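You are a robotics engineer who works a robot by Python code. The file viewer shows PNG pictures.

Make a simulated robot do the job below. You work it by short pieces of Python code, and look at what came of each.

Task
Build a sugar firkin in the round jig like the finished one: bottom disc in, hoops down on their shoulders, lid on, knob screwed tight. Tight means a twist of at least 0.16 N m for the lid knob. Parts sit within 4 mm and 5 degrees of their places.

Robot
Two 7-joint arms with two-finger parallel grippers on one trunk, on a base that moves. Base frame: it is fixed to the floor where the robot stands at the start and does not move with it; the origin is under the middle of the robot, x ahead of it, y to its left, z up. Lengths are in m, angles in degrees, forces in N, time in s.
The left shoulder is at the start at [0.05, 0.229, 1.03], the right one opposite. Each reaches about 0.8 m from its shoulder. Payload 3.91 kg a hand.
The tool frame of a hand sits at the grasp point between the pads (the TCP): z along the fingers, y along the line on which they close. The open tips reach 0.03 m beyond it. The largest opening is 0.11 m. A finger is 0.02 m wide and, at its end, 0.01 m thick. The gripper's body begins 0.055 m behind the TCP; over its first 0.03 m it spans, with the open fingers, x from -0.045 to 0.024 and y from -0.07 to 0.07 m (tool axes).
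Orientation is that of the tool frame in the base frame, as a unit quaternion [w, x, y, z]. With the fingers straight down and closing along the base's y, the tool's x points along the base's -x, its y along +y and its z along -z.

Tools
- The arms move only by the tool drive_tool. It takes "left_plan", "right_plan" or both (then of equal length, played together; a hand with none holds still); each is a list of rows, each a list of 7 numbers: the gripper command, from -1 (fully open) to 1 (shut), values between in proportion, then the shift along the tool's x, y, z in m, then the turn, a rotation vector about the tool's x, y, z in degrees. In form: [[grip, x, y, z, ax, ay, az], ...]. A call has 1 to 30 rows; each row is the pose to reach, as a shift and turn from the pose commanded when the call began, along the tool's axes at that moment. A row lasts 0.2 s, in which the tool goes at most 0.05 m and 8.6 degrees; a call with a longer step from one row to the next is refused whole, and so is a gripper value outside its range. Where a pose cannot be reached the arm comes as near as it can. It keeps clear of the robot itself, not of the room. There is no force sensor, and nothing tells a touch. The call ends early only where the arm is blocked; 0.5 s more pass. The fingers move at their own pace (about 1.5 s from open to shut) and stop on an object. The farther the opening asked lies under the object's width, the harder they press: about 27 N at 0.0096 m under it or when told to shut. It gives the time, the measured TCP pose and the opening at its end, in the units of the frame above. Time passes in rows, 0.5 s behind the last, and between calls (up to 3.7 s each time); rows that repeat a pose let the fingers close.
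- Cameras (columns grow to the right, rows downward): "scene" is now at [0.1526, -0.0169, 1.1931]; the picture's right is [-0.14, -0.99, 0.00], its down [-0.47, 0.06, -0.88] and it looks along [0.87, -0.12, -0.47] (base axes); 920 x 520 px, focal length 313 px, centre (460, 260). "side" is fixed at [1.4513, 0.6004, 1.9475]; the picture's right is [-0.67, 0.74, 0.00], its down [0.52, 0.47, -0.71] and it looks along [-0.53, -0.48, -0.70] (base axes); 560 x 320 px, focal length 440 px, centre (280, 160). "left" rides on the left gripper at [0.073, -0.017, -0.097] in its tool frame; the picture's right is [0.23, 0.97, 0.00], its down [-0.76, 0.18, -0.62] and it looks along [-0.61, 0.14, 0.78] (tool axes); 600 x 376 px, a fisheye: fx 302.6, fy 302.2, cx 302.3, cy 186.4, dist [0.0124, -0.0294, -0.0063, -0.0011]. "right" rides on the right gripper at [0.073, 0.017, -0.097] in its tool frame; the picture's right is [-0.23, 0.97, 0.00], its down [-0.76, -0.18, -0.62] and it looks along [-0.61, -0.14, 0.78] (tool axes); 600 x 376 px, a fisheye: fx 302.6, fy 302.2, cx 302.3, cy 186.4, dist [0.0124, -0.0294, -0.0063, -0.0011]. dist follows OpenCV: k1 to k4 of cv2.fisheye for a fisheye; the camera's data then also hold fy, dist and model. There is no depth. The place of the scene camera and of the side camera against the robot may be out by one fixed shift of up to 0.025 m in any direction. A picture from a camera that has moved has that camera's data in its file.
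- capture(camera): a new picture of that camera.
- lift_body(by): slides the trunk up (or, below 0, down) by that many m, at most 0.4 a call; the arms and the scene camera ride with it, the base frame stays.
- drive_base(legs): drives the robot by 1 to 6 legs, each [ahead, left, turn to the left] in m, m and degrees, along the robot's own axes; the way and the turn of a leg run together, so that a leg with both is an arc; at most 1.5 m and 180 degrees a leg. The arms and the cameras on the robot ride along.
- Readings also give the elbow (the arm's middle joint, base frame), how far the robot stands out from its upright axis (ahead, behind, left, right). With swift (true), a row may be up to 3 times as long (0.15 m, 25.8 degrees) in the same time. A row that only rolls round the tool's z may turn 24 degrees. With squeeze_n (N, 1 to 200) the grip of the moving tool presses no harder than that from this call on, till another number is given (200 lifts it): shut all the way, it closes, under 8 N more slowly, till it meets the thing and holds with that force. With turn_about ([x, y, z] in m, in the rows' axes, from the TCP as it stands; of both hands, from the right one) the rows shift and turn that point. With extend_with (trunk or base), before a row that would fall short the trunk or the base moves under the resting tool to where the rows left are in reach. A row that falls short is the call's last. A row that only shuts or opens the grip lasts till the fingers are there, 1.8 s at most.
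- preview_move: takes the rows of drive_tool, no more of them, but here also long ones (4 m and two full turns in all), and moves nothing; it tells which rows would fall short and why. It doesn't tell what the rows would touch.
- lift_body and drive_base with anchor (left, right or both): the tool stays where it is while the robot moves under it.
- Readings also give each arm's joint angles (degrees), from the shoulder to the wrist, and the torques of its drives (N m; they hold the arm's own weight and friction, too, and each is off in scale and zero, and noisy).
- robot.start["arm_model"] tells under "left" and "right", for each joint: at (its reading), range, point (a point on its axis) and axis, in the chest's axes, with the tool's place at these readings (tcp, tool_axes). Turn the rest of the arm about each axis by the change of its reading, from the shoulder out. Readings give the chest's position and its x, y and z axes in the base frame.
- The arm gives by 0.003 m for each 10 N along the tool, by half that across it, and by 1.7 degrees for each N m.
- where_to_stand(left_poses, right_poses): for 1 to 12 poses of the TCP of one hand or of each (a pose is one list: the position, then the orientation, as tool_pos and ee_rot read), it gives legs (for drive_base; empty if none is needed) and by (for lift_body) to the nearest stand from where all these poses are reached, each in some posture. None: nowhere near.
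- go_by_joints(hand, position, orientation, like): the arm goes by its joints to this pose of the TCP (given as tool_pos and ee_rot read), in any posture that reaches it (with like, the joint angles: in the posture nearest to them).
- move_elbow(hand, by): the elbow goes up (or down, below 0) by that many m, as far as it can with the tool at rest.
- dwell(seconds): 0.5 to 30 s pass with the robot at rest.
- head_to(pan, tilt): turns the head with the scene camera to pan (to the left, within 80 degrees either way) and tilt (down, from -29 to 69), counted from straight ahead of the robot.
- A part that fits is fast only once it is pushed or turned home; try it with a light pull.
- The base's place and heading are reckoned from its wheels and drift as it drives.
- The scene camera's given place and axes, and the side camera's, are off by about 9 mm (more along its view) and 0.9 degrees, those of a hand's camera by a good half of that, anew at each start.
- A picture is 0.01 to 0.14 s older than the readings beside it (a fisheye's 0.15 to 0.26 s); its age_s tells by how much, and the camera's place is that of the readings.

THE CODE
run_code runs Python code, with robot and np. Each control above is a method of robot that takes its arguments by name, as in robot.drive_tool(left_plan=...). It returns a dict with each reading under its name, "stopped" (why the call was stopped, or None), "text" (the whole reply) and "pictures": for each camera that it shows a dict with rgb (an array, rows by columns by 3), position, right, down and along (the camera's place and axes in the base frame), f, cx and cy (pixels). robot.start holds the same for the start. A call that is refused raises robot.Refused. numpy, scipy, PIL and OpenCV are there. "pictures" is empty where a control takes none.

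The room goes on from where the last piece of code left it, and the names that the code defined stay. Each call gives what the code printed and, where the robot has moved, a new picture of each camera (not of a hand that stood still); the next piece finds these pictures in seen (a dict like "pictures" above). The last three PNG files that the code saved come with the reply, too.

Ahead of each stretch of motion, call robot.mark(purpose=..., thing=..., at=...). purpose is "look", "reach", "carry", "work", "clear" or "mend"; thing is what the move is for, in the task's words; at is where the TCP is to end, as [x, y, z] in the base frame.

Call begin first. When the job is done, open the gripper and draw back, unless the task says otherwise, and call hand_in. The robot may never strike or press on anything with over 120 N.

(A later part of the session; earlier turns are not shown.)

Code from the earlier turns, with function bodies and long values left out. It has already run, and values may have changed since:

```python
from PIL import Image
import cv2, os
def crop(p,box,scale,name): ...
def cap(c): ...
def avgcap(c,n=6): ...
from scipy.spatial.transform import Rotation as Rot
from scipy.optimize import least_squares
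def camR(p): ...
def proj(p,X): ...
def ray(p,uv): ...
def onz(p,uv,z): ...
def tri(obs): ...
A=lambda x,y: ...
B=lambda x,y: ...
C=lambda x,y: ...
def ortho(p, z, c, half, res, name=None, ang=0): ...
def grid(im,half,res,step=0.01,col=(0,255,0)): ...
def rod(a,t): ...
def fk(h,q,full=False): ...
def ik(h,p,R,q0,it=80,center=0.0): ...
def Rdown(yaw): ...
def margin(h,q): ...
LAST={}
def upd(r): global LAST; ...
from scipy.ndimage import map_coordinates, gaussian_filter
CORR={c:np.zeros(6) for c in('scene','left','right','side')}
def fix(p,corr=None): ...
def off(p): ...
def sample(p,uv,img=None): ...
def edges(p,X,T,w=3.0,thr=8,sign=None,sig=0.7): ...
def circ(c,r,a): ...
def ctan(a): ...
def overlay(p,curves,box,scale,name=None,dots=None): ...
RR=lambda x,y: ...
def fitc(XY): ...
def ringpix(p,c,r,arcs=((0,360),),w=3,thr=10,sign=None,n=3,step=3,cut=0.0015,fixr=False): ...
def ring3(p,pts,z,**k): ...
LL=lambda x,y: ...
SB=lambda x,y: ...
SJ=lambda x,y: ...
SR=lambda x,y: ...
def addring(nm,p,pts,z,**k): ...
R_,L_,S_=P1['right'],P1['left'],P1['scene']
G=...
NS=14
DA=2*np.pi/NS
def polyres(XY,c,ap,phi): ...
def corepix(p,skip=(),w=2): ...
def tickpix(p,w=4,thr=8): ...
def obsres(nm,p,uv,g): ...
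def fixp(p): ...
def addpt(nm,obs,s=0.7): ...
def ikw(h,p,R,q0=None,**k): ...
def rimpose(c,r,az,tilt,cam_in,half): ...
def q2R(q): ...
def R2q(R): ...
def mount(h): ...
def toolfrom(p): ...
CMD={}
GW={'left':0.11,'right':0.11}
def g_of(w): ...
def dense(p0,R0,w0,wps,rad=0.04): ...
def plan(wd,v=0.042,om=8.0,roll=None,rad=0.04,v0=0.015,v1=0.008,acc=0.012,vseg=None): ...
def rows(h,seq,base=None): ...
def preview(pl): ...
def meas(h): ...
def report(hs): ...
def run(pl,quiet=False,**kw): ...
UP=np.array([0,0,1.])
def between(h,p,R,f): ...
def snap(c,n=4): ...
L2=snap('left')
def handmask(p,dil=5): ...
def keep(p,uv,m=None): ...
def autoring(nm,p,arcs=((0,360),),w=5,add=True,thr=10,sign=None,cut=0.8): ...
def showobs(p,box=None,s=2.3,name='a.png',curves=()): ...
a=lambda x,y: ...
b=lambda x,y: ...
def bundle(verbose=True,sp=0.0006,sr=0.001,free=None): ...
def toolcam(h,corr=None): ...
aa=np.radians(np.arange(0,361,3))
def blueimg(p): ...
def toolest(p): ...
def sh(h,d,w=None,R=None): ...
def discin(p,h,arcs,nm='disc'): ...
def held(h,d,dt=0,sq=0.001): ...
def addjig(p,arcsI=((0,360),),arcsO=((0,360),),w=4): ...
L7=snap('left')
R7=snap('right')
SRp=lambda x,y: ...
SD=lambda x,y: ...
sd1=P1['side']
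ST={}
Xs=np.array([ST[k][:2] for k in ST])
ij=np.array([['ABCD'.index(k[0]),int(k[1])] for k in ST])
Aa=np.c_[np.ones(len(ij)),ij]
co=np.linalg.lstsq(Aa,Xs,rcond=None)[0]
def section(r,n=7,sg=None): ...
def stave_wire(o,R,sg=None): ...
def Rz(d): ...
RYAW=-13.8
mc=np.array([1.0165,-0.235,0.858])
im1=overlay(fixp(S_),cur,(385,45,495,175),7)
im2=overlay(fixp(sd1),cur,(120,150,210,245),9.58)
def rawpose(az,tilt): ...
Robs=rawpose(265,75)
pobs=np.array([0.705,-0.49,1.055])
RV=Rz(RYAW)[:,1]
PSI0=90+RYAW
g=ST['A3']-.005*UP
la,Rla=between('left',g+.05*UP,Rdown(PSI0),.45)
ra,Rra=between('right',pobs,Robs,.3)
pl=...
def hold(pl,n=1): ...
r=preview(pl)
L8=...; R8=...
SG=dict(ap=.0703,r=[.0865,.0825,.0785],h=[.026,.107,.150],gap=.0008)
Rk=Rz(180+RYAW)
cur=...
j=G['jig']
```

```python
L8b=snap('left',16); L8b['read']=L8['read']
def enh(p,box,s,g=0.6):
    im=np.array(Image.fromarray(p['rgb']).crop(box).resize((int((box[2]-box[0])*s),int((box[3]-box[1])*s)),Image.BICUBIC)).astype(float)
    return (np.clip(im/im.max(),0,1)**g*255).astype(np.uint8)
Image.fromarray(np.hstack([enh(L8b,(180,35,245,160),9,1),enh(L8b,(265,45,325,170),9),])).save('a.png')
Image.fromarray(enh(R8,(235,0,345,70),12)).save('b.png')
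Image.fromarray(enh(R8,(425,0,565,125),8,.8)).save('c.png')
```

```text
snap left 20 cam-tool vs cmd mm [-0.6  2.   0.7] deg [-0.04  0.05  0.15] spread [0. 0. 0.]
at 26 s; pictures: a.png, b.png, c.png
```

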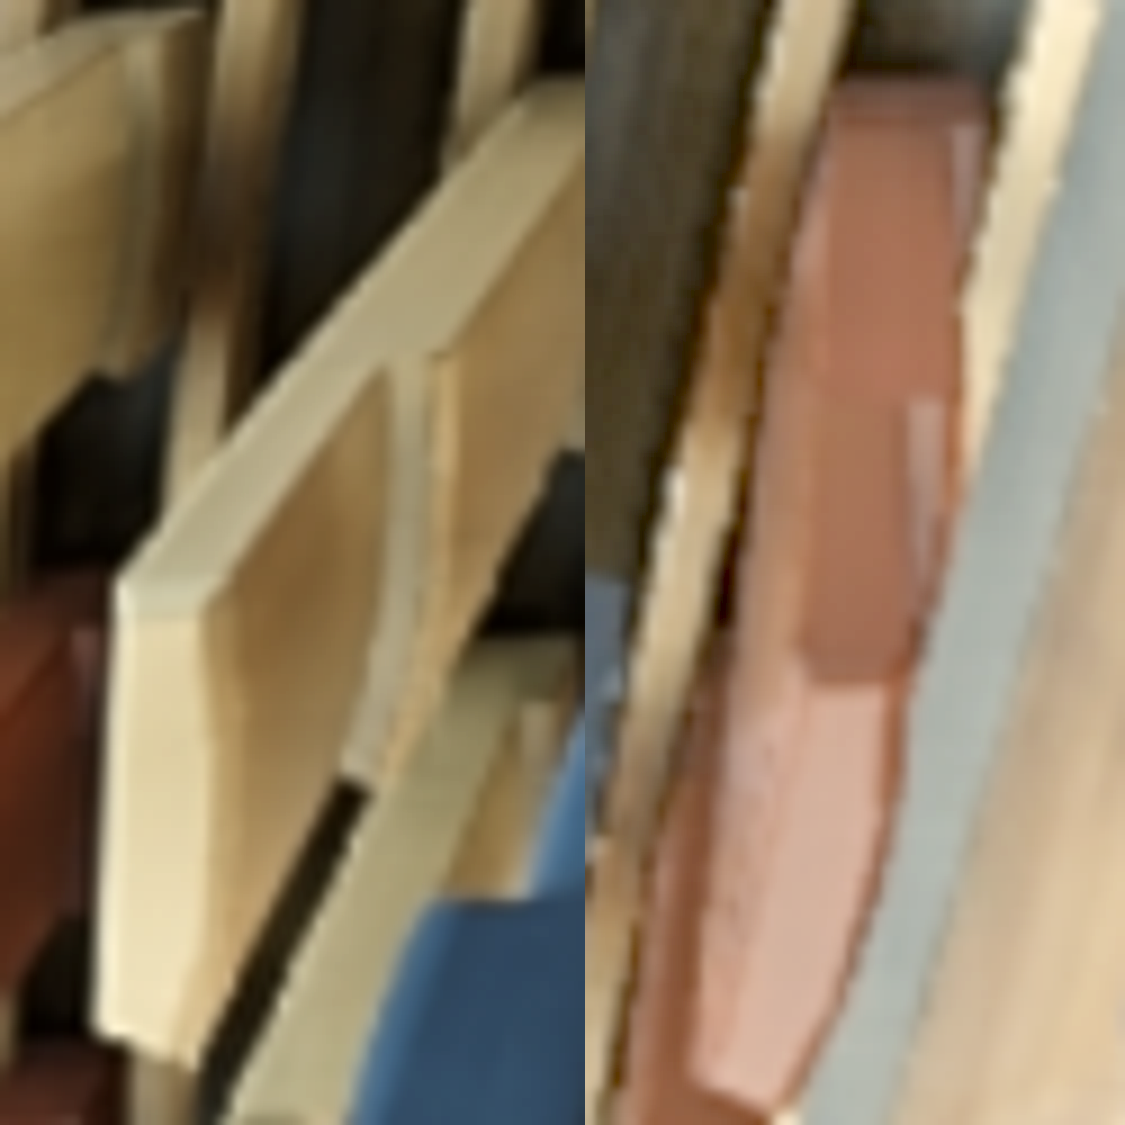

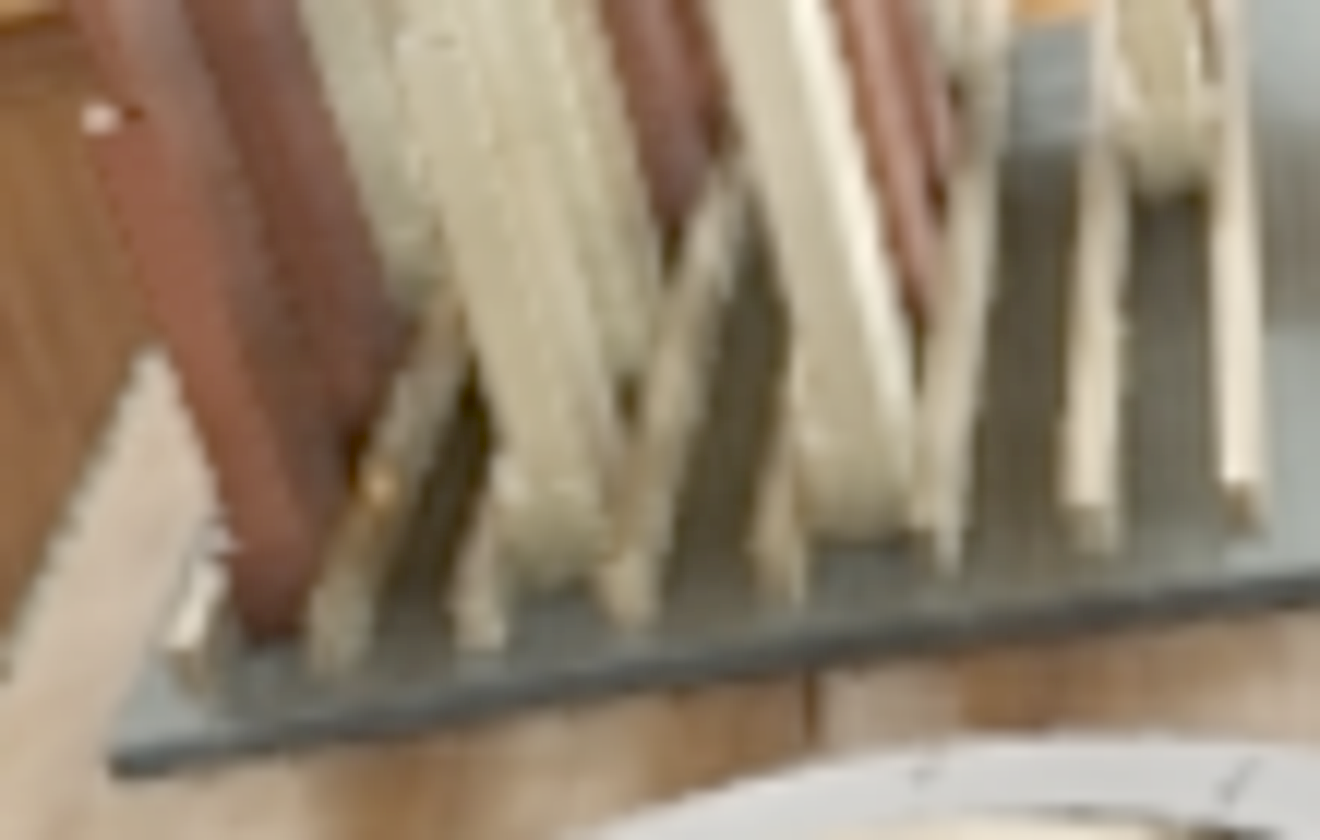

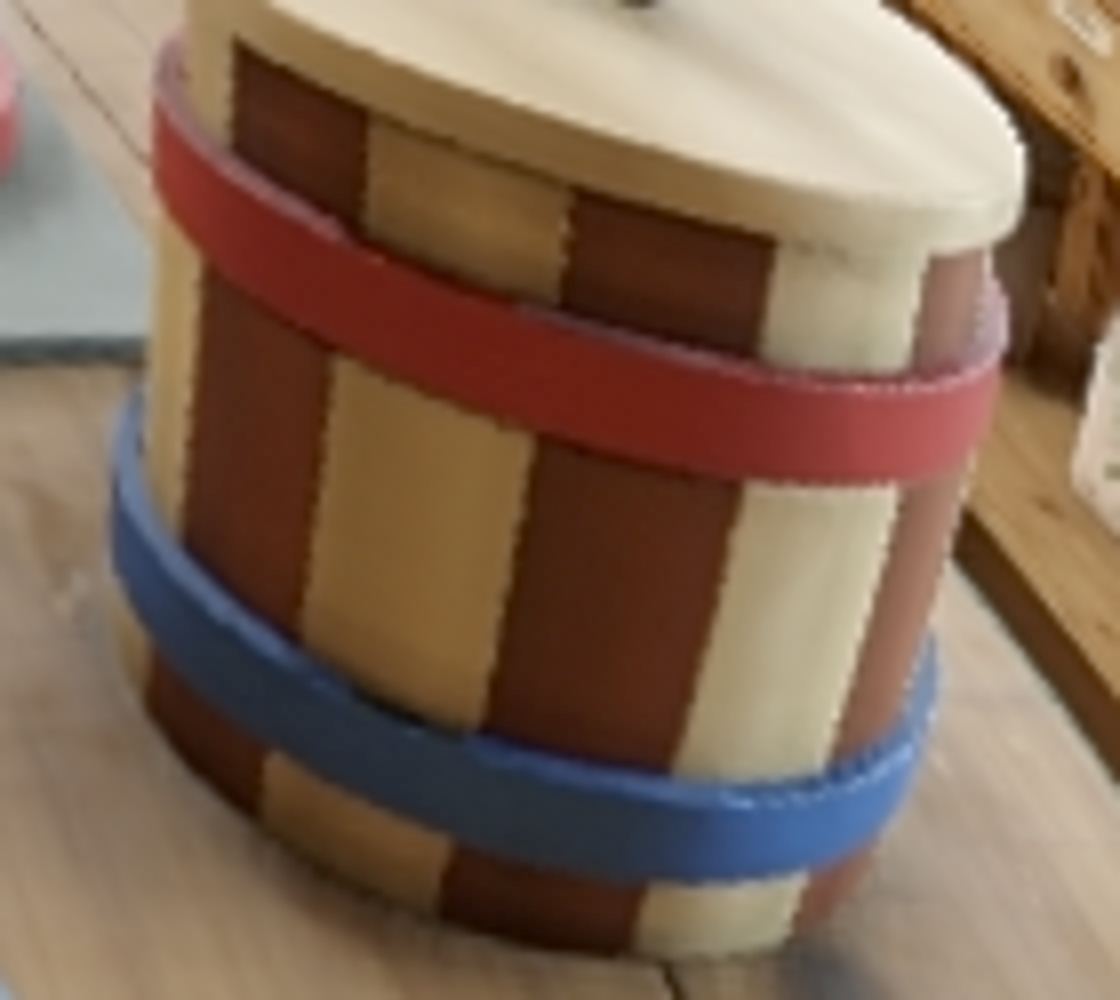

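```python
for p,arcs in((L7,(60,110)),(R7,(235,300)),(L2,(200,330))):
    q=fixp(p); a_=np.radians(np.arange(*arcs,2.)); uv,n,ok=edges(q,circ(G['jig']-.019*UP,.088,a_),ctan(a_),3,4,-1); uv=keep(p,uv[ok])
    s=least_squares(lambda z:(np.hypot(*(onz(q,uv,z[0])-G['jig'])[:,:2].T)-.088)*1e3,[.882],loss='soft_l1',f_scale=.2); print(p['cam'],len(uv),'depth',G['jig'][2]-s.x,s.fun.std())
SG=dict(ap=.0703,r=[.0865,.0825,.0785],h=[.026,.107,.150],gap=.0008,ch=.002)
def poly(r,sg,ins=0.):
    s=section(r,4,sg)[:-1]  # CCW polygon, 6 corners: inner-, outer x4, inner+
    return s
def planes(sg):
    out=[]; z0=0; H=sg['h'][2]
    for r,z1 in zip(sg['r'],sg['h']):
        s=poly(r,sg); e=np.roll(s,-1,0)-s; n=np.c_[e[:,1],-e[:,0],0*e[:,0]]; n/=np.linalg.norm(n,axis=1)[:,None]; d=(n[:,:2]*s).sum(1)
        out.append((np.vstack([n,[0,0,1],[0,0,-1]]),np.r_[d,z1-H,H-z0])); z0=z1
    return out
def hits(c,X,o,R,pls,eps=0.0004):
    c=(c-o)@R; D=(X-o)@R-c; hit=np.zeros(len(X),bool)
    for n,d in pls:
        den=D@n.T; num=(d-eps)-n@c
        with np.errstate(divide='ignore',invalid='ignore'): t=num/den
        t0=np.where(den<0,t,-np.inf).max(1); t1=np.where(den>0,t,np.inf).min(1)
        hit|=(t0<t1)&(t0<1)&(t1>0)
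    return hit
def stave_edges(sg):
    """sample points, tangents, labels in the stave's frame (x out, y tangent, z up, 0 = top)"""
    X=[];T=[];Lb=[]; H=sg['h'][2]; z0=0
    for m,(r,z1) in enumerate(zip(sg['r'],sg['h'])):
        s=poly(r,sg)
        for i in(0,1,4,5):
            for z in np.linspace(z0+.007,z1-.005,(4,14,8)[m]): X.append([*s[i],z-H]); T.append([0,0,1]); Lb.append('v%d_%d'%(m,i))
        for i in range(6):
            a_,b_=s[i],s[(i+1)%6]; t=(b_-a_)/np.linalg.norm(b_-a_); nn=np.array([t[1],-t[0]])
            for f in np.linspace(.25,.75,3 if i<5 else 6):
                pt=a_+f*(b_-a_)
                if m==2: X.append([*(pt-nn*sg['ch']*(i<5)*.7),0]); T.append([*t,0]); Lb.append('top_%d'%i)
                if m==0: X.append([*pt,-H+sg.get('cb',.003)]); T.append([*t,0]); Lb.append('bot_%d'%i)
                if m<2 and 1<=i<=3: X.append([*(poly(sg['r'][m+1],sg)[i]*(1-f)+f*poly(sg['r'][m+1],sg)[i+1]),z1-H]); T.append([*t,0]); Lb.append('sh%d_%d'%(m,i))
        z0=z1
    return np.array(X),np.array(T,float),np.array(Lb)
def stave_obs(p,q,o,R,others=(),w=2.5,thr=5,sg=None,use=None,m=None):
    sg=sg or SG; X,T,Lb=stave_edges(sg); Xw=o+X@R.T; pls=planes(sg)
    vis=~hits(q['position'],Xw,o,R,pls)
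    for o2,R2 in others: vis&=~hits(q['position'],Xw,o2,R2,pls,-.001)
    if use is not None: vis&=np.array([use(l) for l in Lb])
    uv,n,ok=edges(q,Xw,T@R.T,w,thr); ok&=vis
    m=handmask(p,2) if m is None else m; i=np.clip(np.round(uv).astype(int),0,[m.shape[1]-1,m.shape[0]-1]); ok&=~m[i[:,1],i[:,0]]
    return np.where(ok)[0],uv[ok],n[ok]
Rk=Rz(180+RYAW); O={k:ST[k]-Rk[:,0]*.004 for k in ST}; names=('A3','B3','C3')
views=[(L8b,fixp(L8b)),(S_,fixp(S_))]
x=np.r_[np.zeros(6),1.0185,SG['r'],SG['h'][2]-np.array(SG['h'][:2]),SG['gap'],.147]; x00=x.copy()
def unp(x):
    sg=dict(SG,r=list(x[7:10]),h=[.15-x[10],.15-x[11],.15],gap=x[12],cb=.15-x[13]); return sg,{k:np.r_[O[k][:2]+x[2*i:2*i+2],x[6]] for i,k in enumerate(names)}
for it in range(4):
    sg,oo=unp(x); ob=[(q,k,*stave_obs(p,q,oo[k],Rk,[(O[j],Rk) for j in O if j!=k],w=2.5 if it<2 else 1.5,sg=sg)) for p,q in views for k in names]
    def f(x):
        sg,oo=unp(x); X=stave_edges(sg)[0]
        return np.concatenate([((proj(q,oo[k]+X[i]@Rk.T)-uv)*n).sum(1) for q,k,i,uv,n in ob]+[(x-x00)/.01])
    s=least_squares(f,x,loss='cauchy',f_scale=.3,x_scale=.001); x=s.x
print(x,np.median(np.abs(s.fun))); sg,oo=unp(x); Lb=stave_edges(sg)[2]; X=stave_edges(sg)[0]
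for q,k,i,uv,n in ob:
    r=((proj(q,oo[k]+X[i]@Rk.T)-uv)*n).sum(1); print(q['cam'],k,{str(l):round(float(np.median(r[Lb[i]==l])),1) for l in dict.fromkeys(Lb[i])})
overlay(views[0][1],sum([stave_wire(oo[k],Rk,sg) for k in names],[]),(90,10,350,200),5.4,'a.png',dots=np.vstack([o[3] for o in ob[:3]]));
```

```text
left 21 depth [0.0197] 0.0821835042104574
right 21 depth [0.0196] 0.08318716380345813
left 50 depth [0.0013] 0.22301816132709318
[ 0.0015  0.0024  0.0015  0.002   0.0021  0.0018  1.0163  0.087   0.0836  0.079   0.1275  0.0451 -0.0006  0.1454] 0.19460957837152434
left A3 {'v0_0': 0.1, 'v0_5': 1.3, 'bot_4': -0.5, 'bot_5': -0.0, 'v1_0': 0.3, 'v1_4': -0.0, 'v1_5': 1.1, 'sh1_3': 0.5, 'v2_0': 0.2, 'v2_4': -0.1, 'v2_5': -0.6, 'top_0': 0.9, 'top_1': 0.0, 'top_2': 0.4, 'top_3': 0.0, 'top_5': 1.6}
left B3 {'v0_1': -0.3, 'v0_4': -0.8, 'bot_1': -0.3, 'sh0_1': -0.2, 'bot_2': -1.1, 'sh0_2': -0.5, 'sh0_3': 0.0, 'bot_4': -0.1, 'v1_1': 0.1, 'v1_4': 0.0, 'v1_5': 0.1, 'sh1_1': -0.1, 'sh1_2': -0.1, 'sh1_3': 0.2, 'v2_1': -0.1, 'v2_4': -0.4, 'v2_5': -0.1, 'top_0': 0.7, 'top_1': 0.1, 'top_2': 0.1, 'top_3': -0.2, 'top_4': 0.5, 'top_5': -0.4}
left C3 {'v0_1': 0.1, 'v0_4': 1.1, 'v0_5': -0.3, 'sh0_1': -0.3, 'sh0_2': -0.9, 'bot_2': 0.1, 'bot_3': 0.9, 'sh0_3': 0.0, 'bot_4': 0.1, 'v1_1': -0.0, 'v1_4': -0.1, 'v1_5': -0.0, 'sh1_1': 0.0, 'sh1_2': 0.1, 'sh1_3': 0.0, 'v2_1': 0.1, 'v2_4': -0.6, 'v2_5': -0.3, 'top_0': 0.2, 'top_1': -0.2, 'top_2': 0.0, 'top_3': -0.4, 'top_4': 0.4, 'top_5': -0.6}
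scene A3 {'v0_1': -0.8, 'v0_4': -1.2, 'v0_5': -0.1, 'bot_1': -0.0, 'sh0_1': 0.3, 'bot_2': -0.3, 'sh0_2': 0.6, 'bot_3': 0.1, 'sh0_3': 0.7, 'bot_4': 0.2, 'v1_1': -0.4, 'v1_4': 0.0, 'v1_5': -0.1, 'sh1_1': -0.1, 'sh1_2': 0.2, 'sh1_3': 0.3, 'v2_1': 0.3, 'v2_4': 0.5, 'v2_5': 0.1, 'top_0': -0.6, 'top_1': -0.0, 'top_2': 0.3, 'top_3': -0.3, 'top_4': -0.5, 'top_5': -0.2}
scene B3 {'v0_1': -0.3, 'v0_4': 0.3, 'v0_5': -0.2, 'sh0_1': 0.4, 'bot_3': -0.1, 'bot_4': -0.0, 'v1_1': -0.1, 'v1_4': 0.0, 'v1_5': 0.0, 'sh1_1': -0.1, 'sh1_2': -0.2, 'sh1_3': -0.1, 'v2_1': 0.2, 'v2_4': -0.0, 'v2_5': 0.1, 'top_0': -0.0, 'top_1': -0.0, 'top_2': -0.0, 'top_3': 0.1, 'top_4': -0.7, 'top_5': -0.1}
scene C3 {'v0_4': 1.2, 'v0_5': 0.6, 'sh0_1': -0.3, 'bot_2': 0.6, 'sh0_2': -0.1, 'bot_3': 1.7, 'sh0_3': 0.1, 'bot_4': 0.1, 'v1_4': 0.3, 'v1_5': 0.1, 'sh1_1': 0.0, 'sh1_2': -0.2, 'sh1_3': -0.1, 'v2_1': 0.4, 'v2_4': 0.2, 'v2_5': 0.3, 'top_0': -0.1, 'top_1': -0.1, 'top_2': -0.2, 'top_3': -0.1, 'top_4': -0.6, 'top_5': -0.2}
at 26 s; pictures: a.png
```

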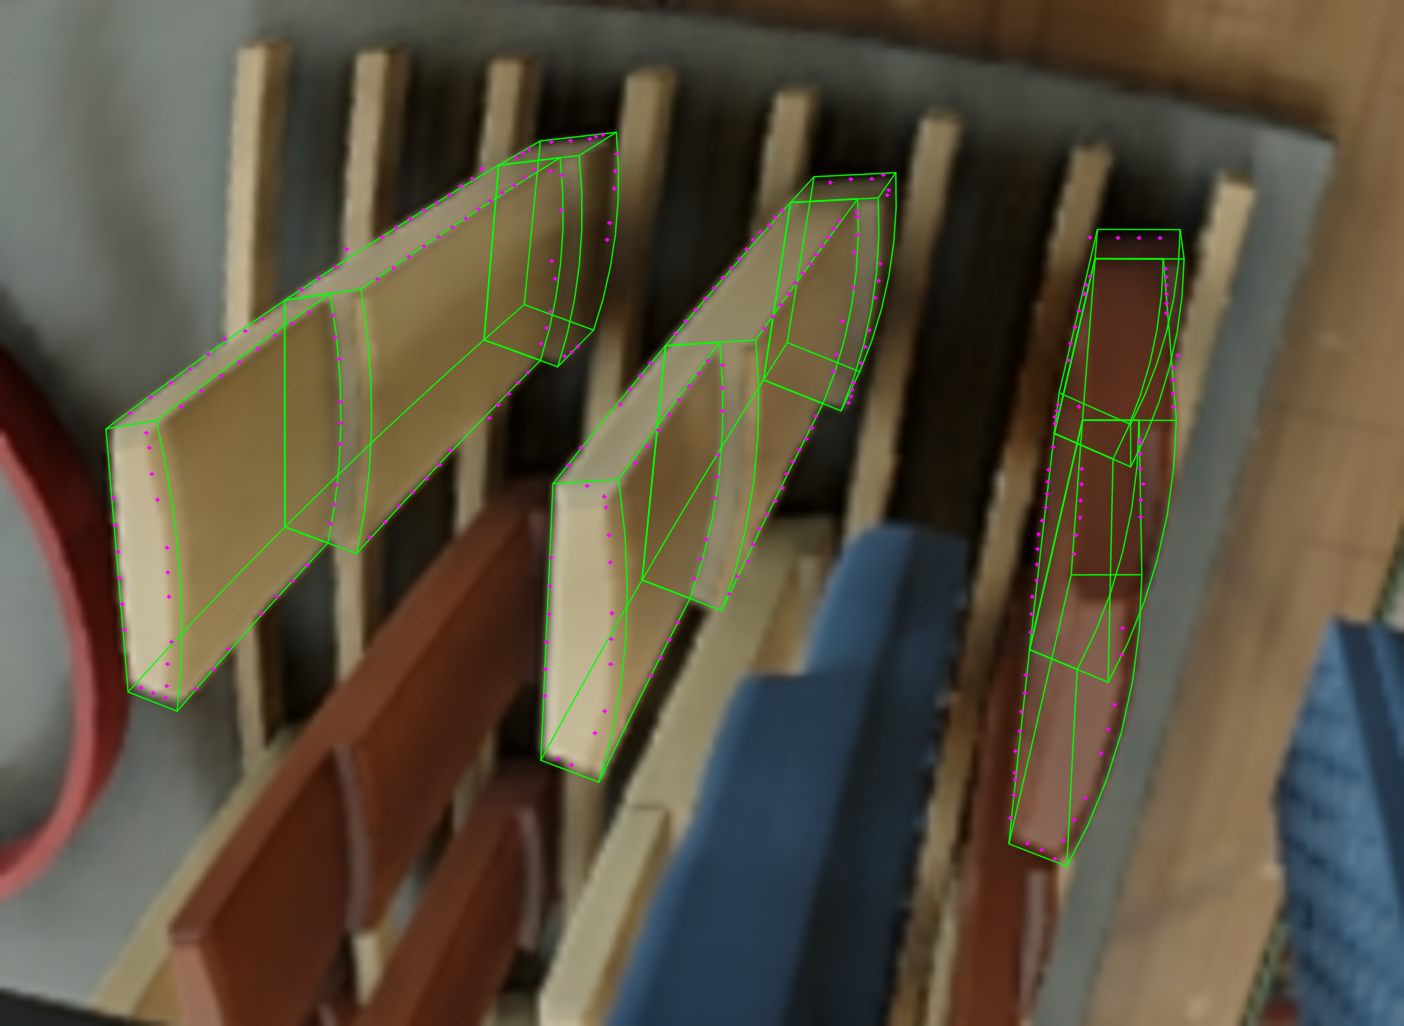

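```python
CMD['left'][0]=CMD['left'][0]+[-.0007,.0018,0]; CMD['right'][0]=CMD['right'][0]+[-.0007,-.0003,-.001]
SG=dict(ap=.0705,r=[.087,.083,.079],h=[.023,.105,.150],gap=.0002,ch=.002,cb=.004)
for k in ST: ST[k]=np.r_[ST[k][:2]+[.0013,.002],1.017]
def slot(k,dz=0.,dr=0.,dt=0.):
    a=np.degrees(G['phi'][0])+k*360/14; R=Rz(a)
    return G['jig']+R@[SG['ap']+dr,dt,SG['h'][2]-.020+dz],R
RTS={'A':np.array([[0,1,0],[1,0,0],[0,0,-1.]]),'B':np.array([[0,-1,0],[-1,0,0],[0,0,-1.]])}  # stave axes in tool axes
print(Rdown(PSI0)@RTS['A']-Rk)
GD=.005
def nominal_inhand(opt): R=RTS[opt]; return R@[-.0042,0,GD],R
def tool_for(o,R,ih): Rt=R@ih[1].T; return o-Rt@ih[0],Rt
def seq(*parts): return sum(parts,[])
def planfrom(h,start,wps,**k):
    sv=(CMD[h],GW[h]); CMD[h]=[start[0],start[1]]; GW[h]=start[2]
    try: return plan({h:wps},**k)[h]
    finally: CMD[h],GW[h]=sv
g=ST['A3']-GD*UP; Rg=Rdown(PSI0)
s1=plan({'left':[(g+.025*UP,Rg,.03),(g,Rg,.026)]},v=.02,v0=.008,v1=.004,rad=.02)['left']
s1+=[(g,Rg,.026),(g,Rg,0.)]
robot.mark(purpose='reach',thing='stave',at=[float(x) for x in g])
run({'left':s1}); L9=snap('left')
IH=nominal_inhand('A'); ph,Rh=tool_for(*slot(7,.026,.002),IH)
s2=plan({'left':[(g+.03*UP,Rg,0),(g+.06*UP-.08*RV,Rg,0),(ph+.022*UP+.02*RV,Rh,0),(ph,Rh,0)]},v=.036,v0=.008,v1=.004,acc=.009,rad=[.018,.05,.02])
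r=preview(s2)
print(LAST['left_width'])
```

```text
[[ 0.  0.  0.]
 [-0.  0.  0.]
 [ 0.  0. -0.]]
left t 28.2 pos [0.6609 0.0372 1.0126] err mm [-0.5  0.   0.6] rot [-0.05  0.25  0.15] w 0.0082 q [ 118   63 -125  131  -86   75  -31]
snap left 21 cam-tool vs cmd mm [-0.5  1.   0.2] deg [0.01 0.22 0.07] spread [0. 0. 0.]
12 rows: every row is in reach
0.0082
at 28 s; pictures: scene, left, side
```

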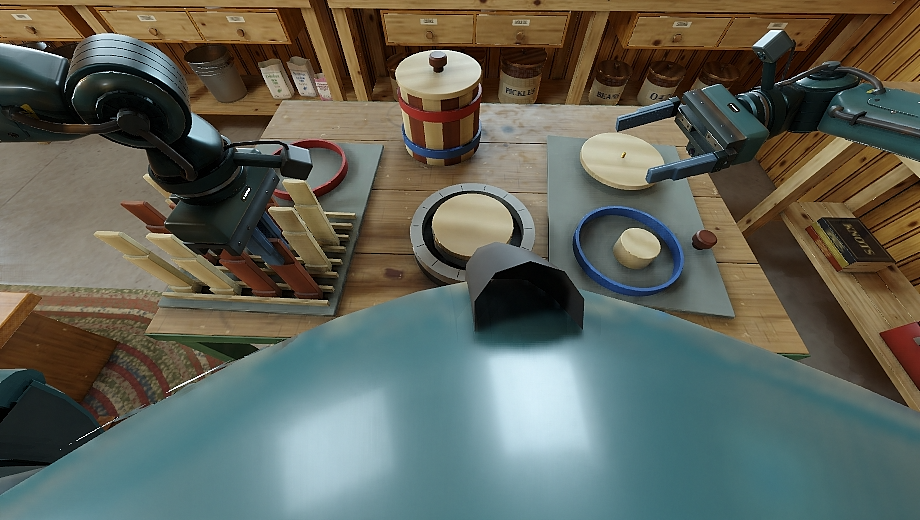

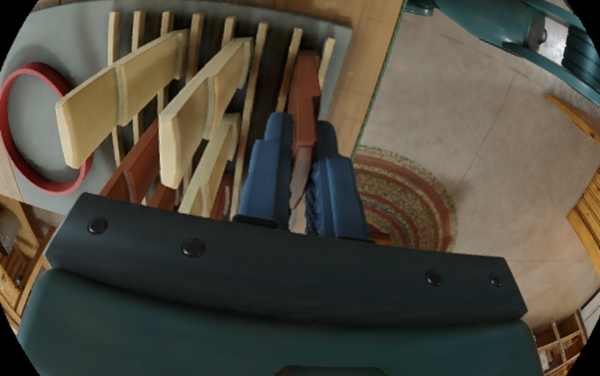

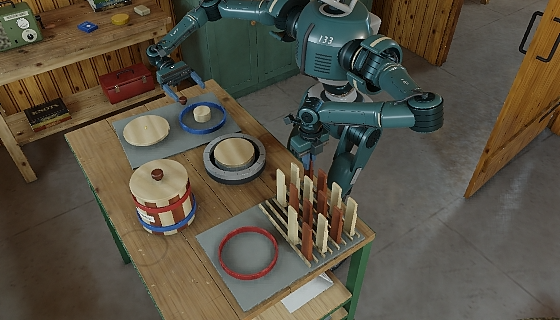

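```python
robot.mark(purpose='carry',thing='stave',at=[float(x) for x in ph])
run(hold(s2,2)); L10=snap('left',8); R10=snap('right',8); S10=snap('scene')
t,R=toolfrom(L10); o=t+R@IH[0]; Rs=R@IH[1]
cur=stave_wire(o,Rs); jc=[circ(G['jig'],.108,aa),circ(G['jig'],.088,aa),circ(G['jig']+[0,0,.012],.069,aa)]
Image.fromarray(np.hstack([overlay(fixp(L10),cur+jc,(240,10,380,220),5),overlay(fixp(L10),[],(240,10,380,220),5)])).save('a.png')
Image.fromarray(np.hstack([overlay(fixp(R10),cur+jc,(205,0,305,170),6.5),overlay(fixp(R10),[],(205,0,305,170),6.5)])).save('b.png')
```

```text
left t 31.1 pos [ 0.646  -0.2263  1.053 ] err mm [-0.5 -1.2  0.1] rot [-0.05  0.25  0.02] w 0.0082 q [ 114   11 -109  105  -69   71   -7]
snap left 22 cam-tool vs cmd mm [ 1.6 -1.  -0.4] deg [ 0.14  0.22 -0.06] spread [0. 0. 0.]
snap right 23 cam-tool vs cmd mm [-0.6 -1.1 -0.9] deg [-0.15  0.16 -0.24] spread [0. 0. 0.]
at 31 s; pictures: scene, left, side, a.png, b.png
```

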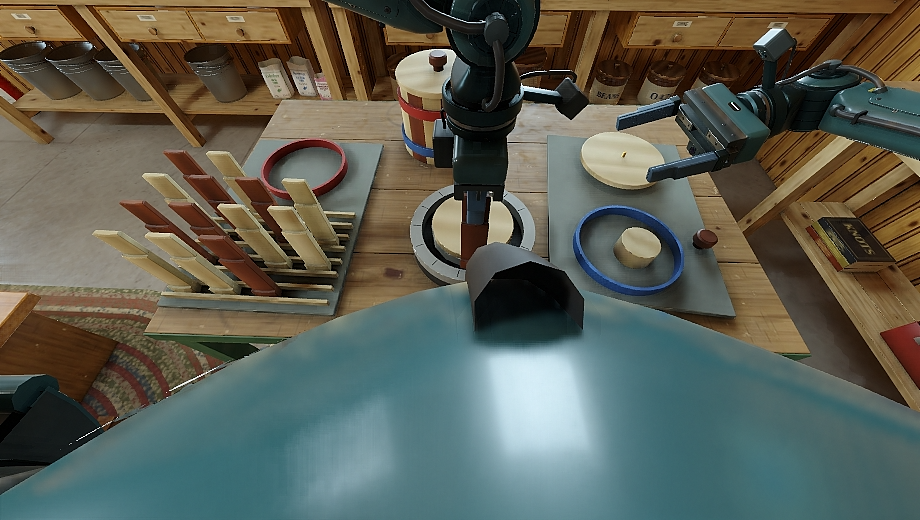

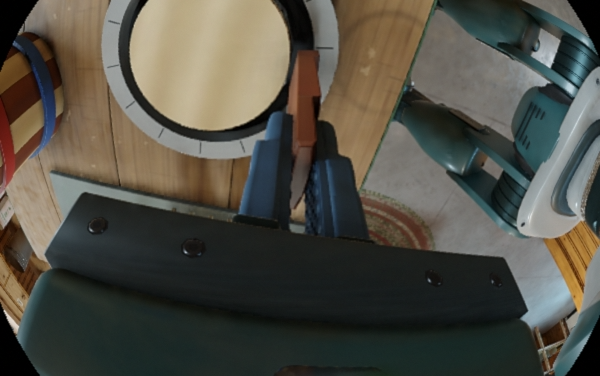

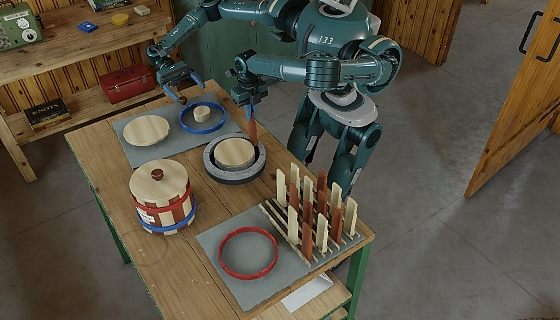

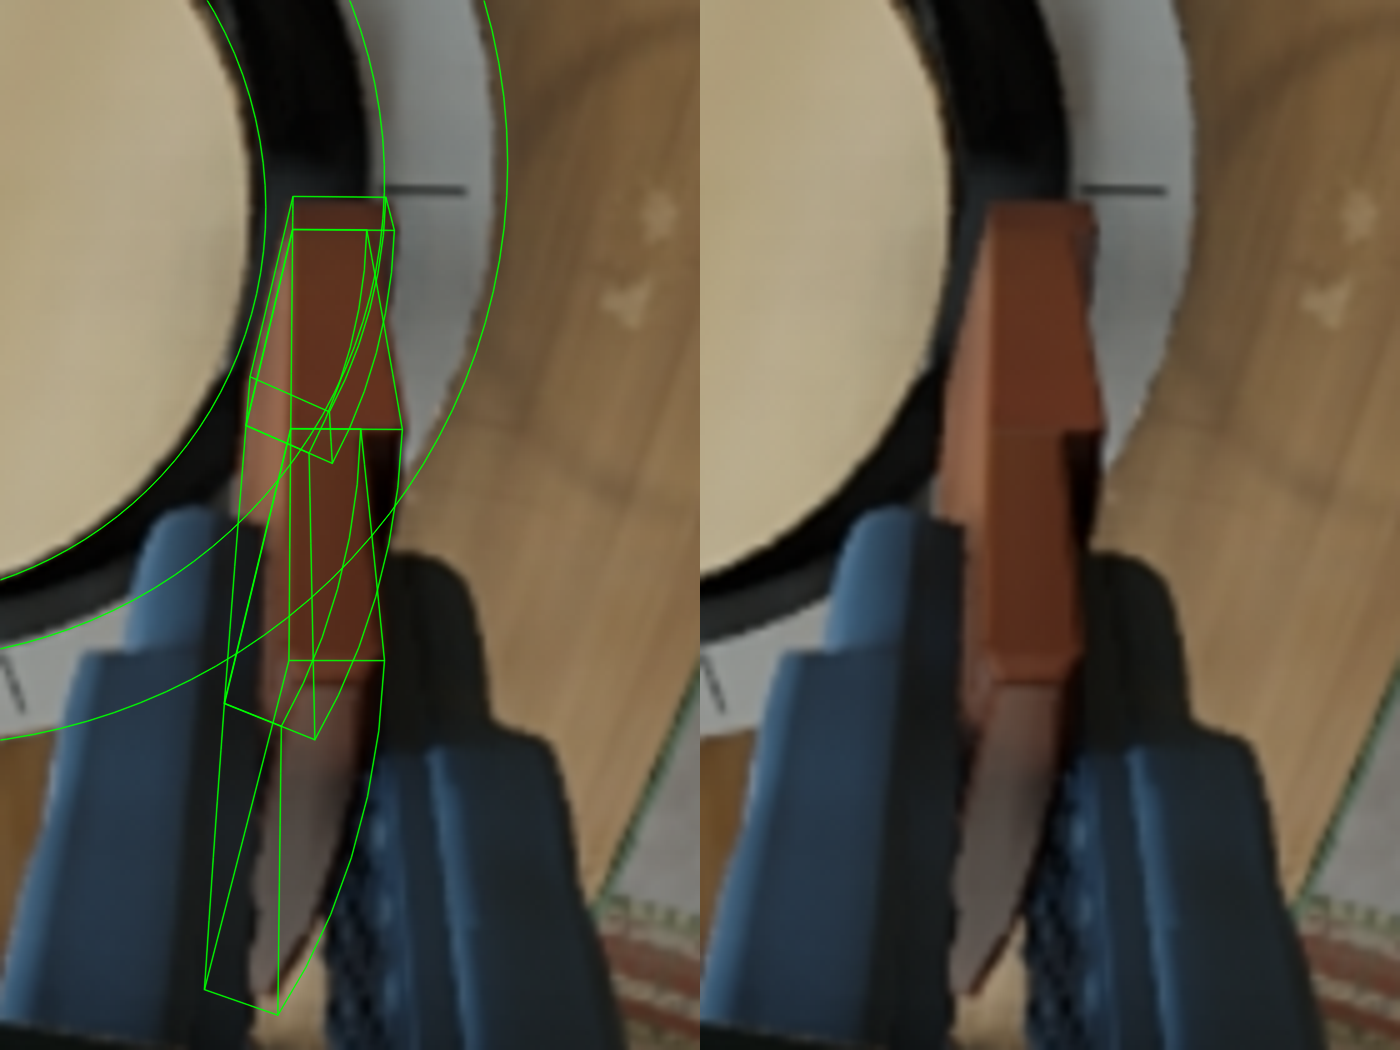

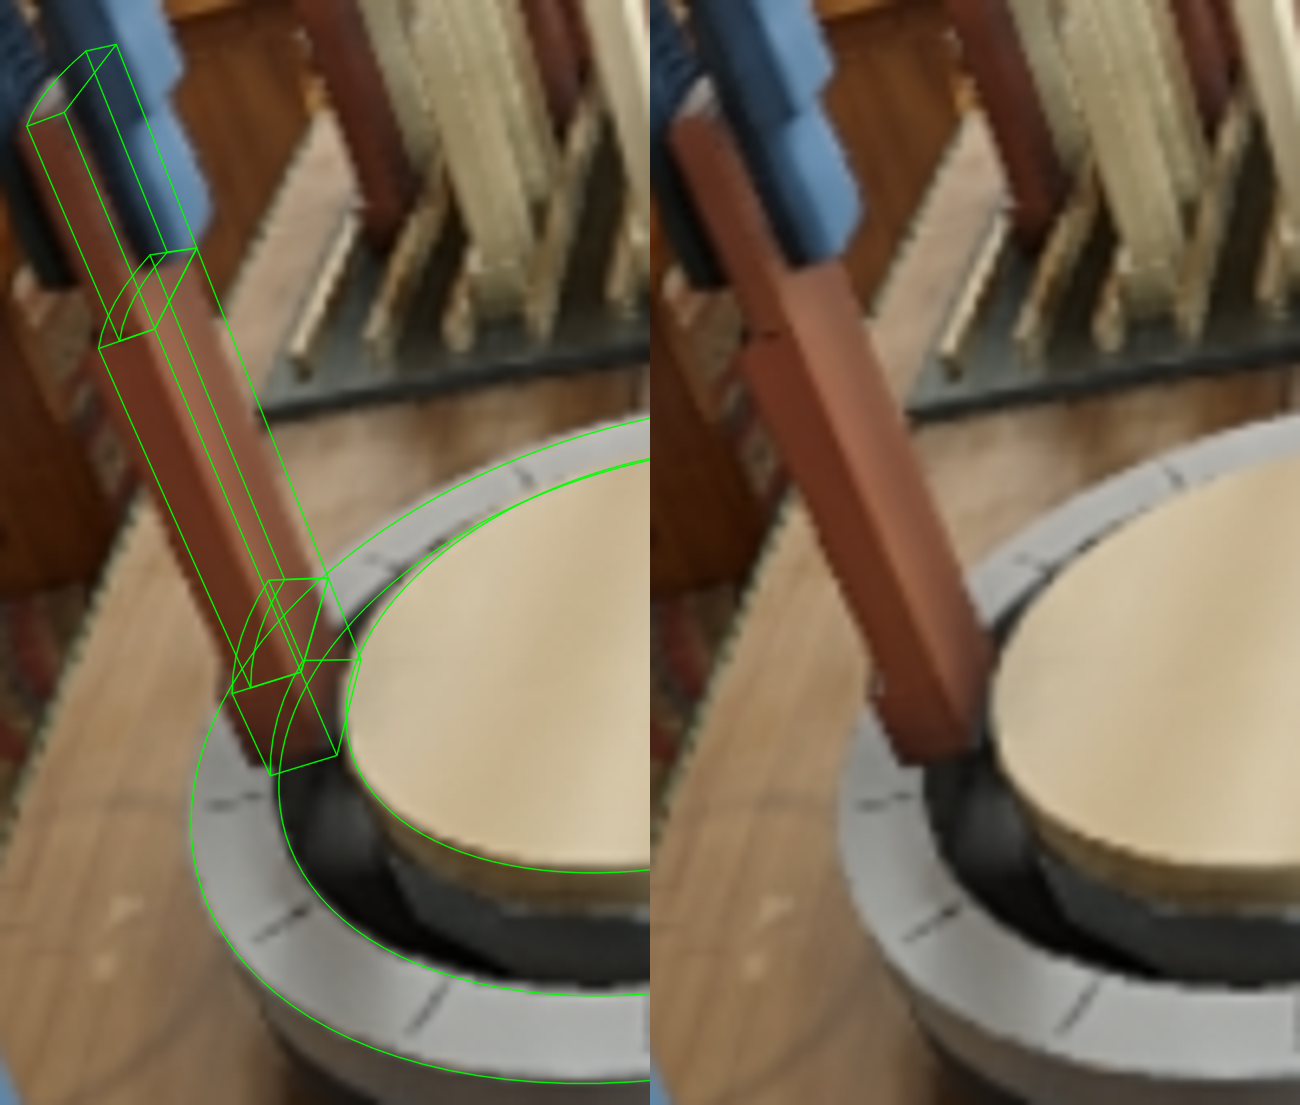

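```python
PLACED={}; DISC=[G['jig']+[0,0,.0115],.069]
def occl(q,X,objs):
    v=np.ones(len(X),bool); pls=planes(SG)
    for o,R in objs: v&=~hits(q['position'],X,o,R,pls,-.002)
    return v
def hitcyl(c,X,cc,r,z0,z1):
    t=np.linspace(0,1,8)[:,None]; D=X-c
    ta=((z0+(z1-z0)*t)-c[2])/D[:,2]; P=c+ta[...,None]*D
    return ((np.hypot(P[...,0]-cc[0],P[...,1]-cc[1])<r)&(ta<.999)).any(0)
def inmask(m,uv):
    i=np.clip(np.round(uv).astype(int),0,[m.shape[1]-1,m.shape[0]-1]); return m[i[:,1],i[:,0]]
def locate(p,objs,w0=5,show=False,disc=True,base=None):
    m=handmask(p,3); a=np.radians(np.arange(0,360,2.5)); j=G['jig']; dp=np.zeros(6) if base is None else base.copy()
    im=gaussian_filter(p['rgb'].astype(float),(.6,.6,0))
    for it,w in enumerate((w0,2.5,1.5,1.5)):
        q=fix(p,CORR[p['cam']]+dp); XS=[];UV=[];NN=[];WW=[]
        rings=[(j,G['jigr'][0],None),(j,G['jigr'][1],-1)]+([(DISC[0],DISC[1],1)] if disc else [])
        for ii,(c,r,sg_) in enumerate(rings):
            X=circ(c,r,a); uv,n,ok=edges(q,X,ctan(a),w,10,sg_); ok&=occl(q,X,objs)&~inmask(m,uv)
            facing=((q['position']-X)[:,:2]*(X-c)[:,:2]).sum(1)/r/np.linalg.norm(q['position']-X,axis=1)
            if ii!=1: ok&=facing<0.05
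            if ii==1: ok&=~hitcyl(q['position'],X,DISC[0],.074,j[2],j[2]+.013)
            if ii==1 and objs:
                for o,R in objs: ok&=np.abs((X-o)@R[:,1])+1*((X-o)@R[:,0]<-.03)>.024
            if ii==2 and objs:
                for o,R in objs: ok&=np.abs((X-o)@R[:,1])+1*((X-o)@R[:,0]<-.03)>.02
            XS.append(X[ok]);UV.append(uv[ok]);NN.append(n[ok]);WW.append(np.full(ok.sum(),(.6,.5,.8)[ii]))
        nt=0
        if it>0:
            for k in range(NS):
                ak=G['phi'][0]+(k+.5)*DA; nr=np.array([np.cos(ak),np.sin(ak),0]); tt=np.array([-np.sin(ak),np.cos(ak),0]); X0=j+.096*nr
                Xl=j+np.linspace(.0925,.0995,8)[:,None]*nr; ul=proj(q,Xl); u0=ul.mean(0); d=ul[-1]-ul[0]; d/=np.linalg.norm(d); n=np.array([d[1],-d[0]])
                if not(5<u0[0]<m.shape[1]-5 and 5<u0[1]<m.shape[0]-5) or inmask(m,ul).any() or not occl(q,np.vstack([Xl+.003*tt,Xl-.003*tt]),objs).all(): continue
                s=np.linspace(-4,4,81); pr=sample(q,ul[:,None]+s[None,:,None]*n,im).mean((0,2)); b=np.linspace(pr[:6].mean(),pr[-6:].mean(),81); dd=b-pr
                if dd.max()<6 or abs(b[0]-b[-1])>25 or not 10<dd.argmax()<70: continue
                ww=np.maximum(dd-.4*dd.max(),0); XS.append(X0[None]);UV.append((u0+n*(ww@s/ww.sum()))[None]);NN.append(n[None]);WW.append([.15]); nt+=1
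        X,uv,n,ww=map(np.concatenate,(XS,UV,NN,WW))
        f=lambda x:np.r_[((proj(fix(p,CORR[p['cam']]+x),X)-uv)*n).sum(1)/ww,(x-(0 if base is None else base))/([.001]*3+[.002]*3)]
        s=least_squares(f,dp,loss='cauchy',f_scale=2.5 if it==0 else 1.2,x_scale=.001); dp=s.x
    p['dp']=dp; r=np.abs(s.fun[:-6]*ww)
    print('locate',p['cam'],'n',len(X),'ticks',nt,'med %.2f'%np.median(r),'inl %.2f'%(r<.6).mean(),'dp',np.round(dp*1e3,1))
    p['dots']=uv
    return fixp(p)
def fitstave(views,o,R,others=(),sig=(.002,.003,.003,.01,.02,.02),w0=3.5,verbose=True):
    """views: (p,q,weight); params: shift along the stave's axes, rotation about them (at the top)"""
    x=np.zeros(6); X,T,Lb=stave_edges(SG)
    pose=lambda x:(o+R@x[:3],R@Rot.from_rotvec(x[3:]).as_matrix())
    for it,w in enumerate((w0,2.5,1.5,1.5)):
        oo,RR_=pose(x); ob=[(q,wt,*stave_obs(p,q,oo,RR_,others,w=w,thr=4,use=use,m=p.get('mask'))) for p,q,wt,use in views]
        def f(x):
            oo,RR_=pose(x); return np.concatenate([((proj(q,oo+X[i]@RR_.T)-uv)*n).sum(1)/wt for q,wt,i,uv,n in ob]+[x/sig])
        s=least_squares(f,x,loss='cauchy',f_scale=2 if it==0 else 1,x_scale=.001); x=s.x
    oo,RR_=pose(x)
    if verbose:
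        for q,wt,i,uv,n in ob:
            r=((proj(q,oo+X[i]@RR_.T)-uv)*n).sum(1); print(' ',q['cam'],len(i),{str(l):round(float(np.median(r[Lb[i]==l])),1) for l in dict.fromkeys(Lb[i])})
    return oo,RR_,[o_[3] for o_ in ob]
def offs(o,R,k):
    s,Rs=slot(k); top=Rs.T@(o-s); foot=Rs.T@((o-R[:,2]*.15)-(s-UP*.15)); rv=np.degrees(Rot.from_matrix(Rs.T@R).as_rotvec())
    print('slot',k,'top (r,t,z) mm',np.round(top*1e3,1),'foot',np.round(foot*1e3,1),'rot (about r,t,z)',np.round(rv,2)); return top,foot,rv
qL=locate(L10,[(o,Rs)]); qR=locate(R10,[(o,Rs)])
t,R=toolest(L10); o=t+R@IH[0]; Rs=R@IH[1]; offs(o,Rs,7); print('tool true-cmd',(t-CMD['left'][0])*1e3)
useL=lambda l:l in('v0_1','v0_0','v0_4','v0_5','v1_0','v1_4','v1_5','v2_4','v2_5','bot_4','top_4','v2_0')
useR=lambda l:l[0]=='v' or l.startswith('bot')
o2,R2_,d=fitstave([(L10,qL,.5,useL),(R10,qR,.5,useR)],o,Rs); offs(o2,R2_,7); print('in hand',R.T@(o2-t),np.degrees(Rot.from_matrix(Rs.T@R2_).as_rotvec()))
cur=stave_wire(o2,R2_)
Image.fromarray(np.hstack([overlay(qL,cur+jc,(240,10,380,220),5,dots=np.vstack([d[0],L10['dots']])),overlay(qR,cur+jc,(205,0,325,175),6,dots=np.vstack([d[1],R10['dots']]))])).save('a.png')
```

```text
locate left n 217 ticks 6 med 0.14 inl 1.00 dp [ 2.1 -0.3  0.3 -0.6 -0.5 -0.1]
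locate right n 238 ticks 12 med 0.12 inl 0.99 dp [ 0.6  1.2 -0.4  0.1  1.2  0.4]
slot 7 top (r,t,z) mm [ 2.2  1.1 25.3] foot [ 2.8  0.7 25.3] rot (about r,t,z) [-0.13 -0.23 -0.07]
tool true-cmd [-0.4353 -0.9849 -0.7223]
  left 48 {'v0_0': 0.1, 'v0_4': -0.8, 'v0_5': 1.1, 'v1_0': 0.0, 'v1_4': -0.9, 'v1_5': -0.1, 'v2_4': 0.2, 'v2_5': -0.0, 'top_4': 0.1}
  right 75 {'v0_0': -0.2, 'v0_4': -0.2, 'v0_5': 0.1, 'bot_4': -0.6, 'bot_5': 1.0, 'v1_0': 0.0, 'v1_4': -0.2, 'v1_5': 0.2, 'v2_0': -0.2, 'v2_4': 0.5, 'v2_5': 0.5}
slot 7 top (r,t,z) mm [ 1.9  1.9 23.5] foot [ 2.1  2.6 23.5] rot (about r,t,z) [ 0.3  -0.1  -0.17]
in hand [ 0.0008 -0.0045 -0.0033] [ 0.4285  0.1353 -0.0944]
at 31 s; pictures: a.png
```

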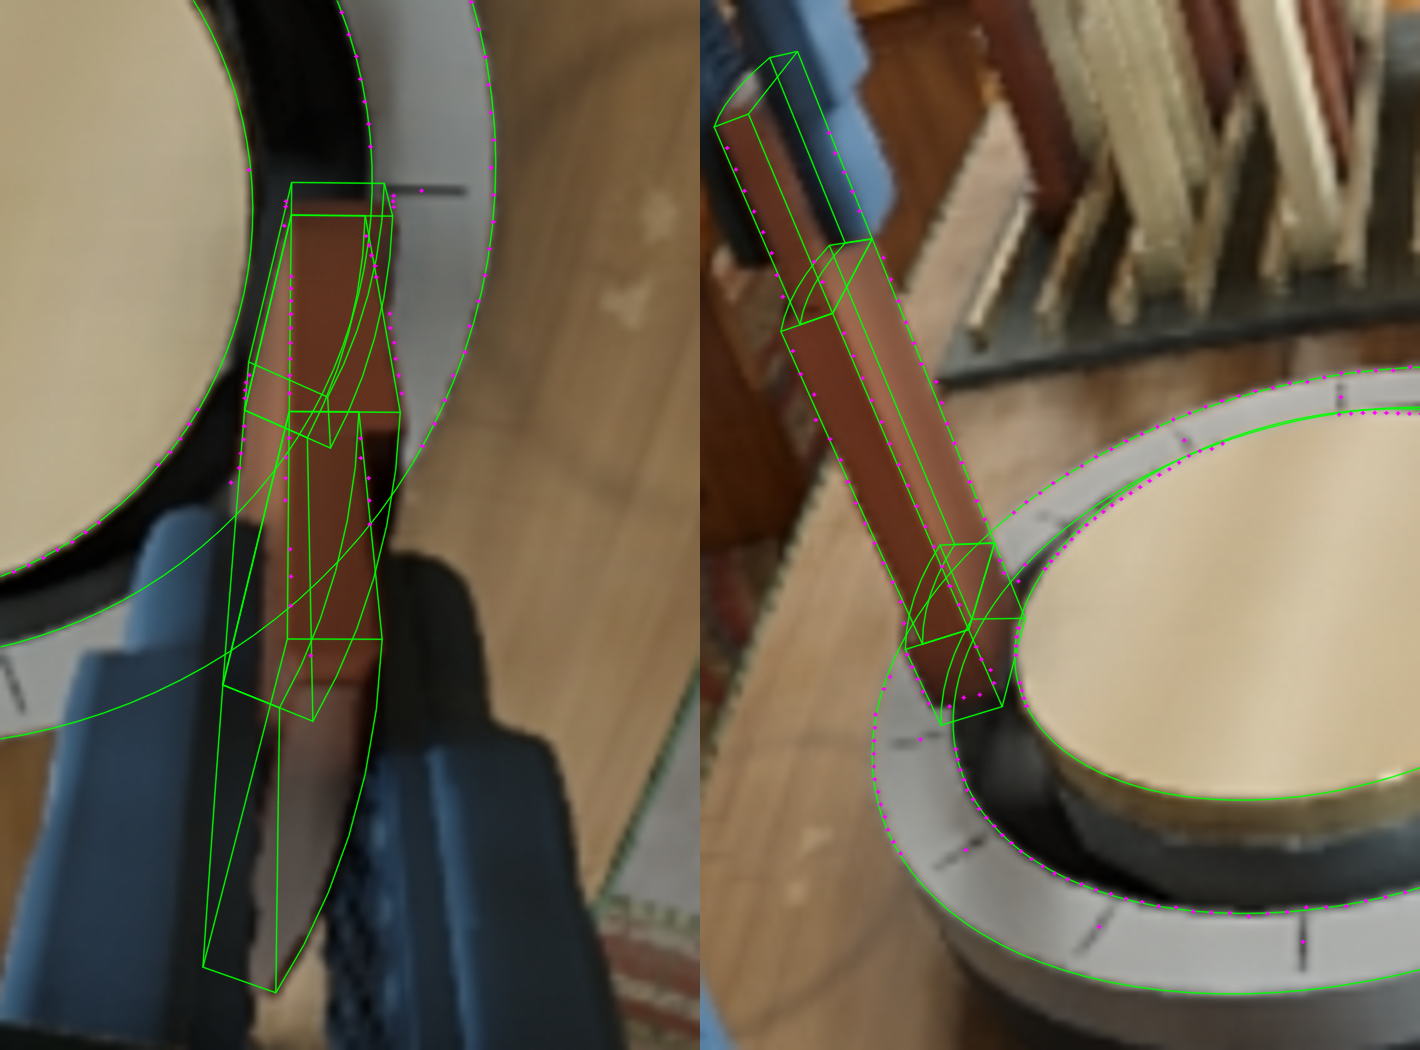

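```python
_hm=handmask
def handmask(p,dil=5):
    if p['cam']=='scene':
        m=np.zeros(p['rgb'].shape[:2],np.uint8)
        cv2.fillPoly(m,[np.array([[0,490],[330,315],[430,286],[465,282],[465,264],[476,247],[496,241],[520,247],[556,266],[582,291],[700,325],[920,405],[920,520],[0,520]],np.int32)],1)
        for b in p.get('boxes',[]): m[b[1]:b[3],b[0]:b[2]]=1
        return cv2.dilate(m,np.ones((2*dil-1,2*dil-1),np.uint8))>0
    return _hm(p,dil)
S10['boxes']=[(450,100,510,200)]
qS=locate(S10,[(o,Rs)])
useL=lambda l:l in('v0_0','v1_0','v1_4','v1_5','v2_4','v2_5','bot_4')
useS=lambda l:l in('v1_1','v1_4','v2_1','v2_4','v0_1','v0_4')
o2,R2_,d=fitstave([(L10,qL,.5,useL),(R10,qR,.5,useR),(S10,qS,.4,useS)],o,Rs,w0=2,sig=(.0005,.002,.001,.006,.005,.005)); offs(o2,R2_,7); print('in hand',R.T@(o2-t),np.degrees(Rot.from_matrix(Rs.T@R2_).as_rotvec()))
cur=stave_wire(o2,R2_)
Image.fromarray(np.hstack([overlay(qL,cur+jc,(270,10,350,220),5,dots=d[0]),overlay(qS,cur+jc,(440,175,510,280),10,dots=d[2]),overlay(qR,cur+jc,(205,0,275,175),6,dots=d[1])])).save('a.png')
```

```text
locate scene n 200 ticks 7 med 0.10 inl 0.99 dp [-0.4  0.1  0.4 -0.   0.7 -0. ]
  left 43 {'v0_0': 0.3, 'bot_4': -0.5, 'v1_0': 0.2, 'v1_4': -1.0, 'v1_5': 0.1, 'v2_4': -0.0, 'v2_5': 0.2}
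  right 74 {'v0_0': -0.4, 'v0_4': -0.5, 'v0_5': -0.1, 'bot_4': 0.0, 'bot_5': 1.1, 'v1_0': -0.1, 'v1_4': -0.4, 'v1_5': 0.1, 'v2_0': -0.3, 'v2_4': 0.4, 'v2_5': 0.5}
  scene 39 {'v0_1': -0.2, 'v1_1': 0.1, 'v1_4': -0.0, 'v2_1': 0.2, 'v2_4': -0.2}
slot 7 top (r,t,z) mm [ 2.   1.5 23.4] foot [ 2.6  0.9 23.4] rot (about r,t,z) [-0.21 -0.21 -0.3 ]
in hand [ 0.0004 -0.0044 -0.0032] [-0.0811  0.0252 -0.2246]
at 31 s; pictures: a.png
```

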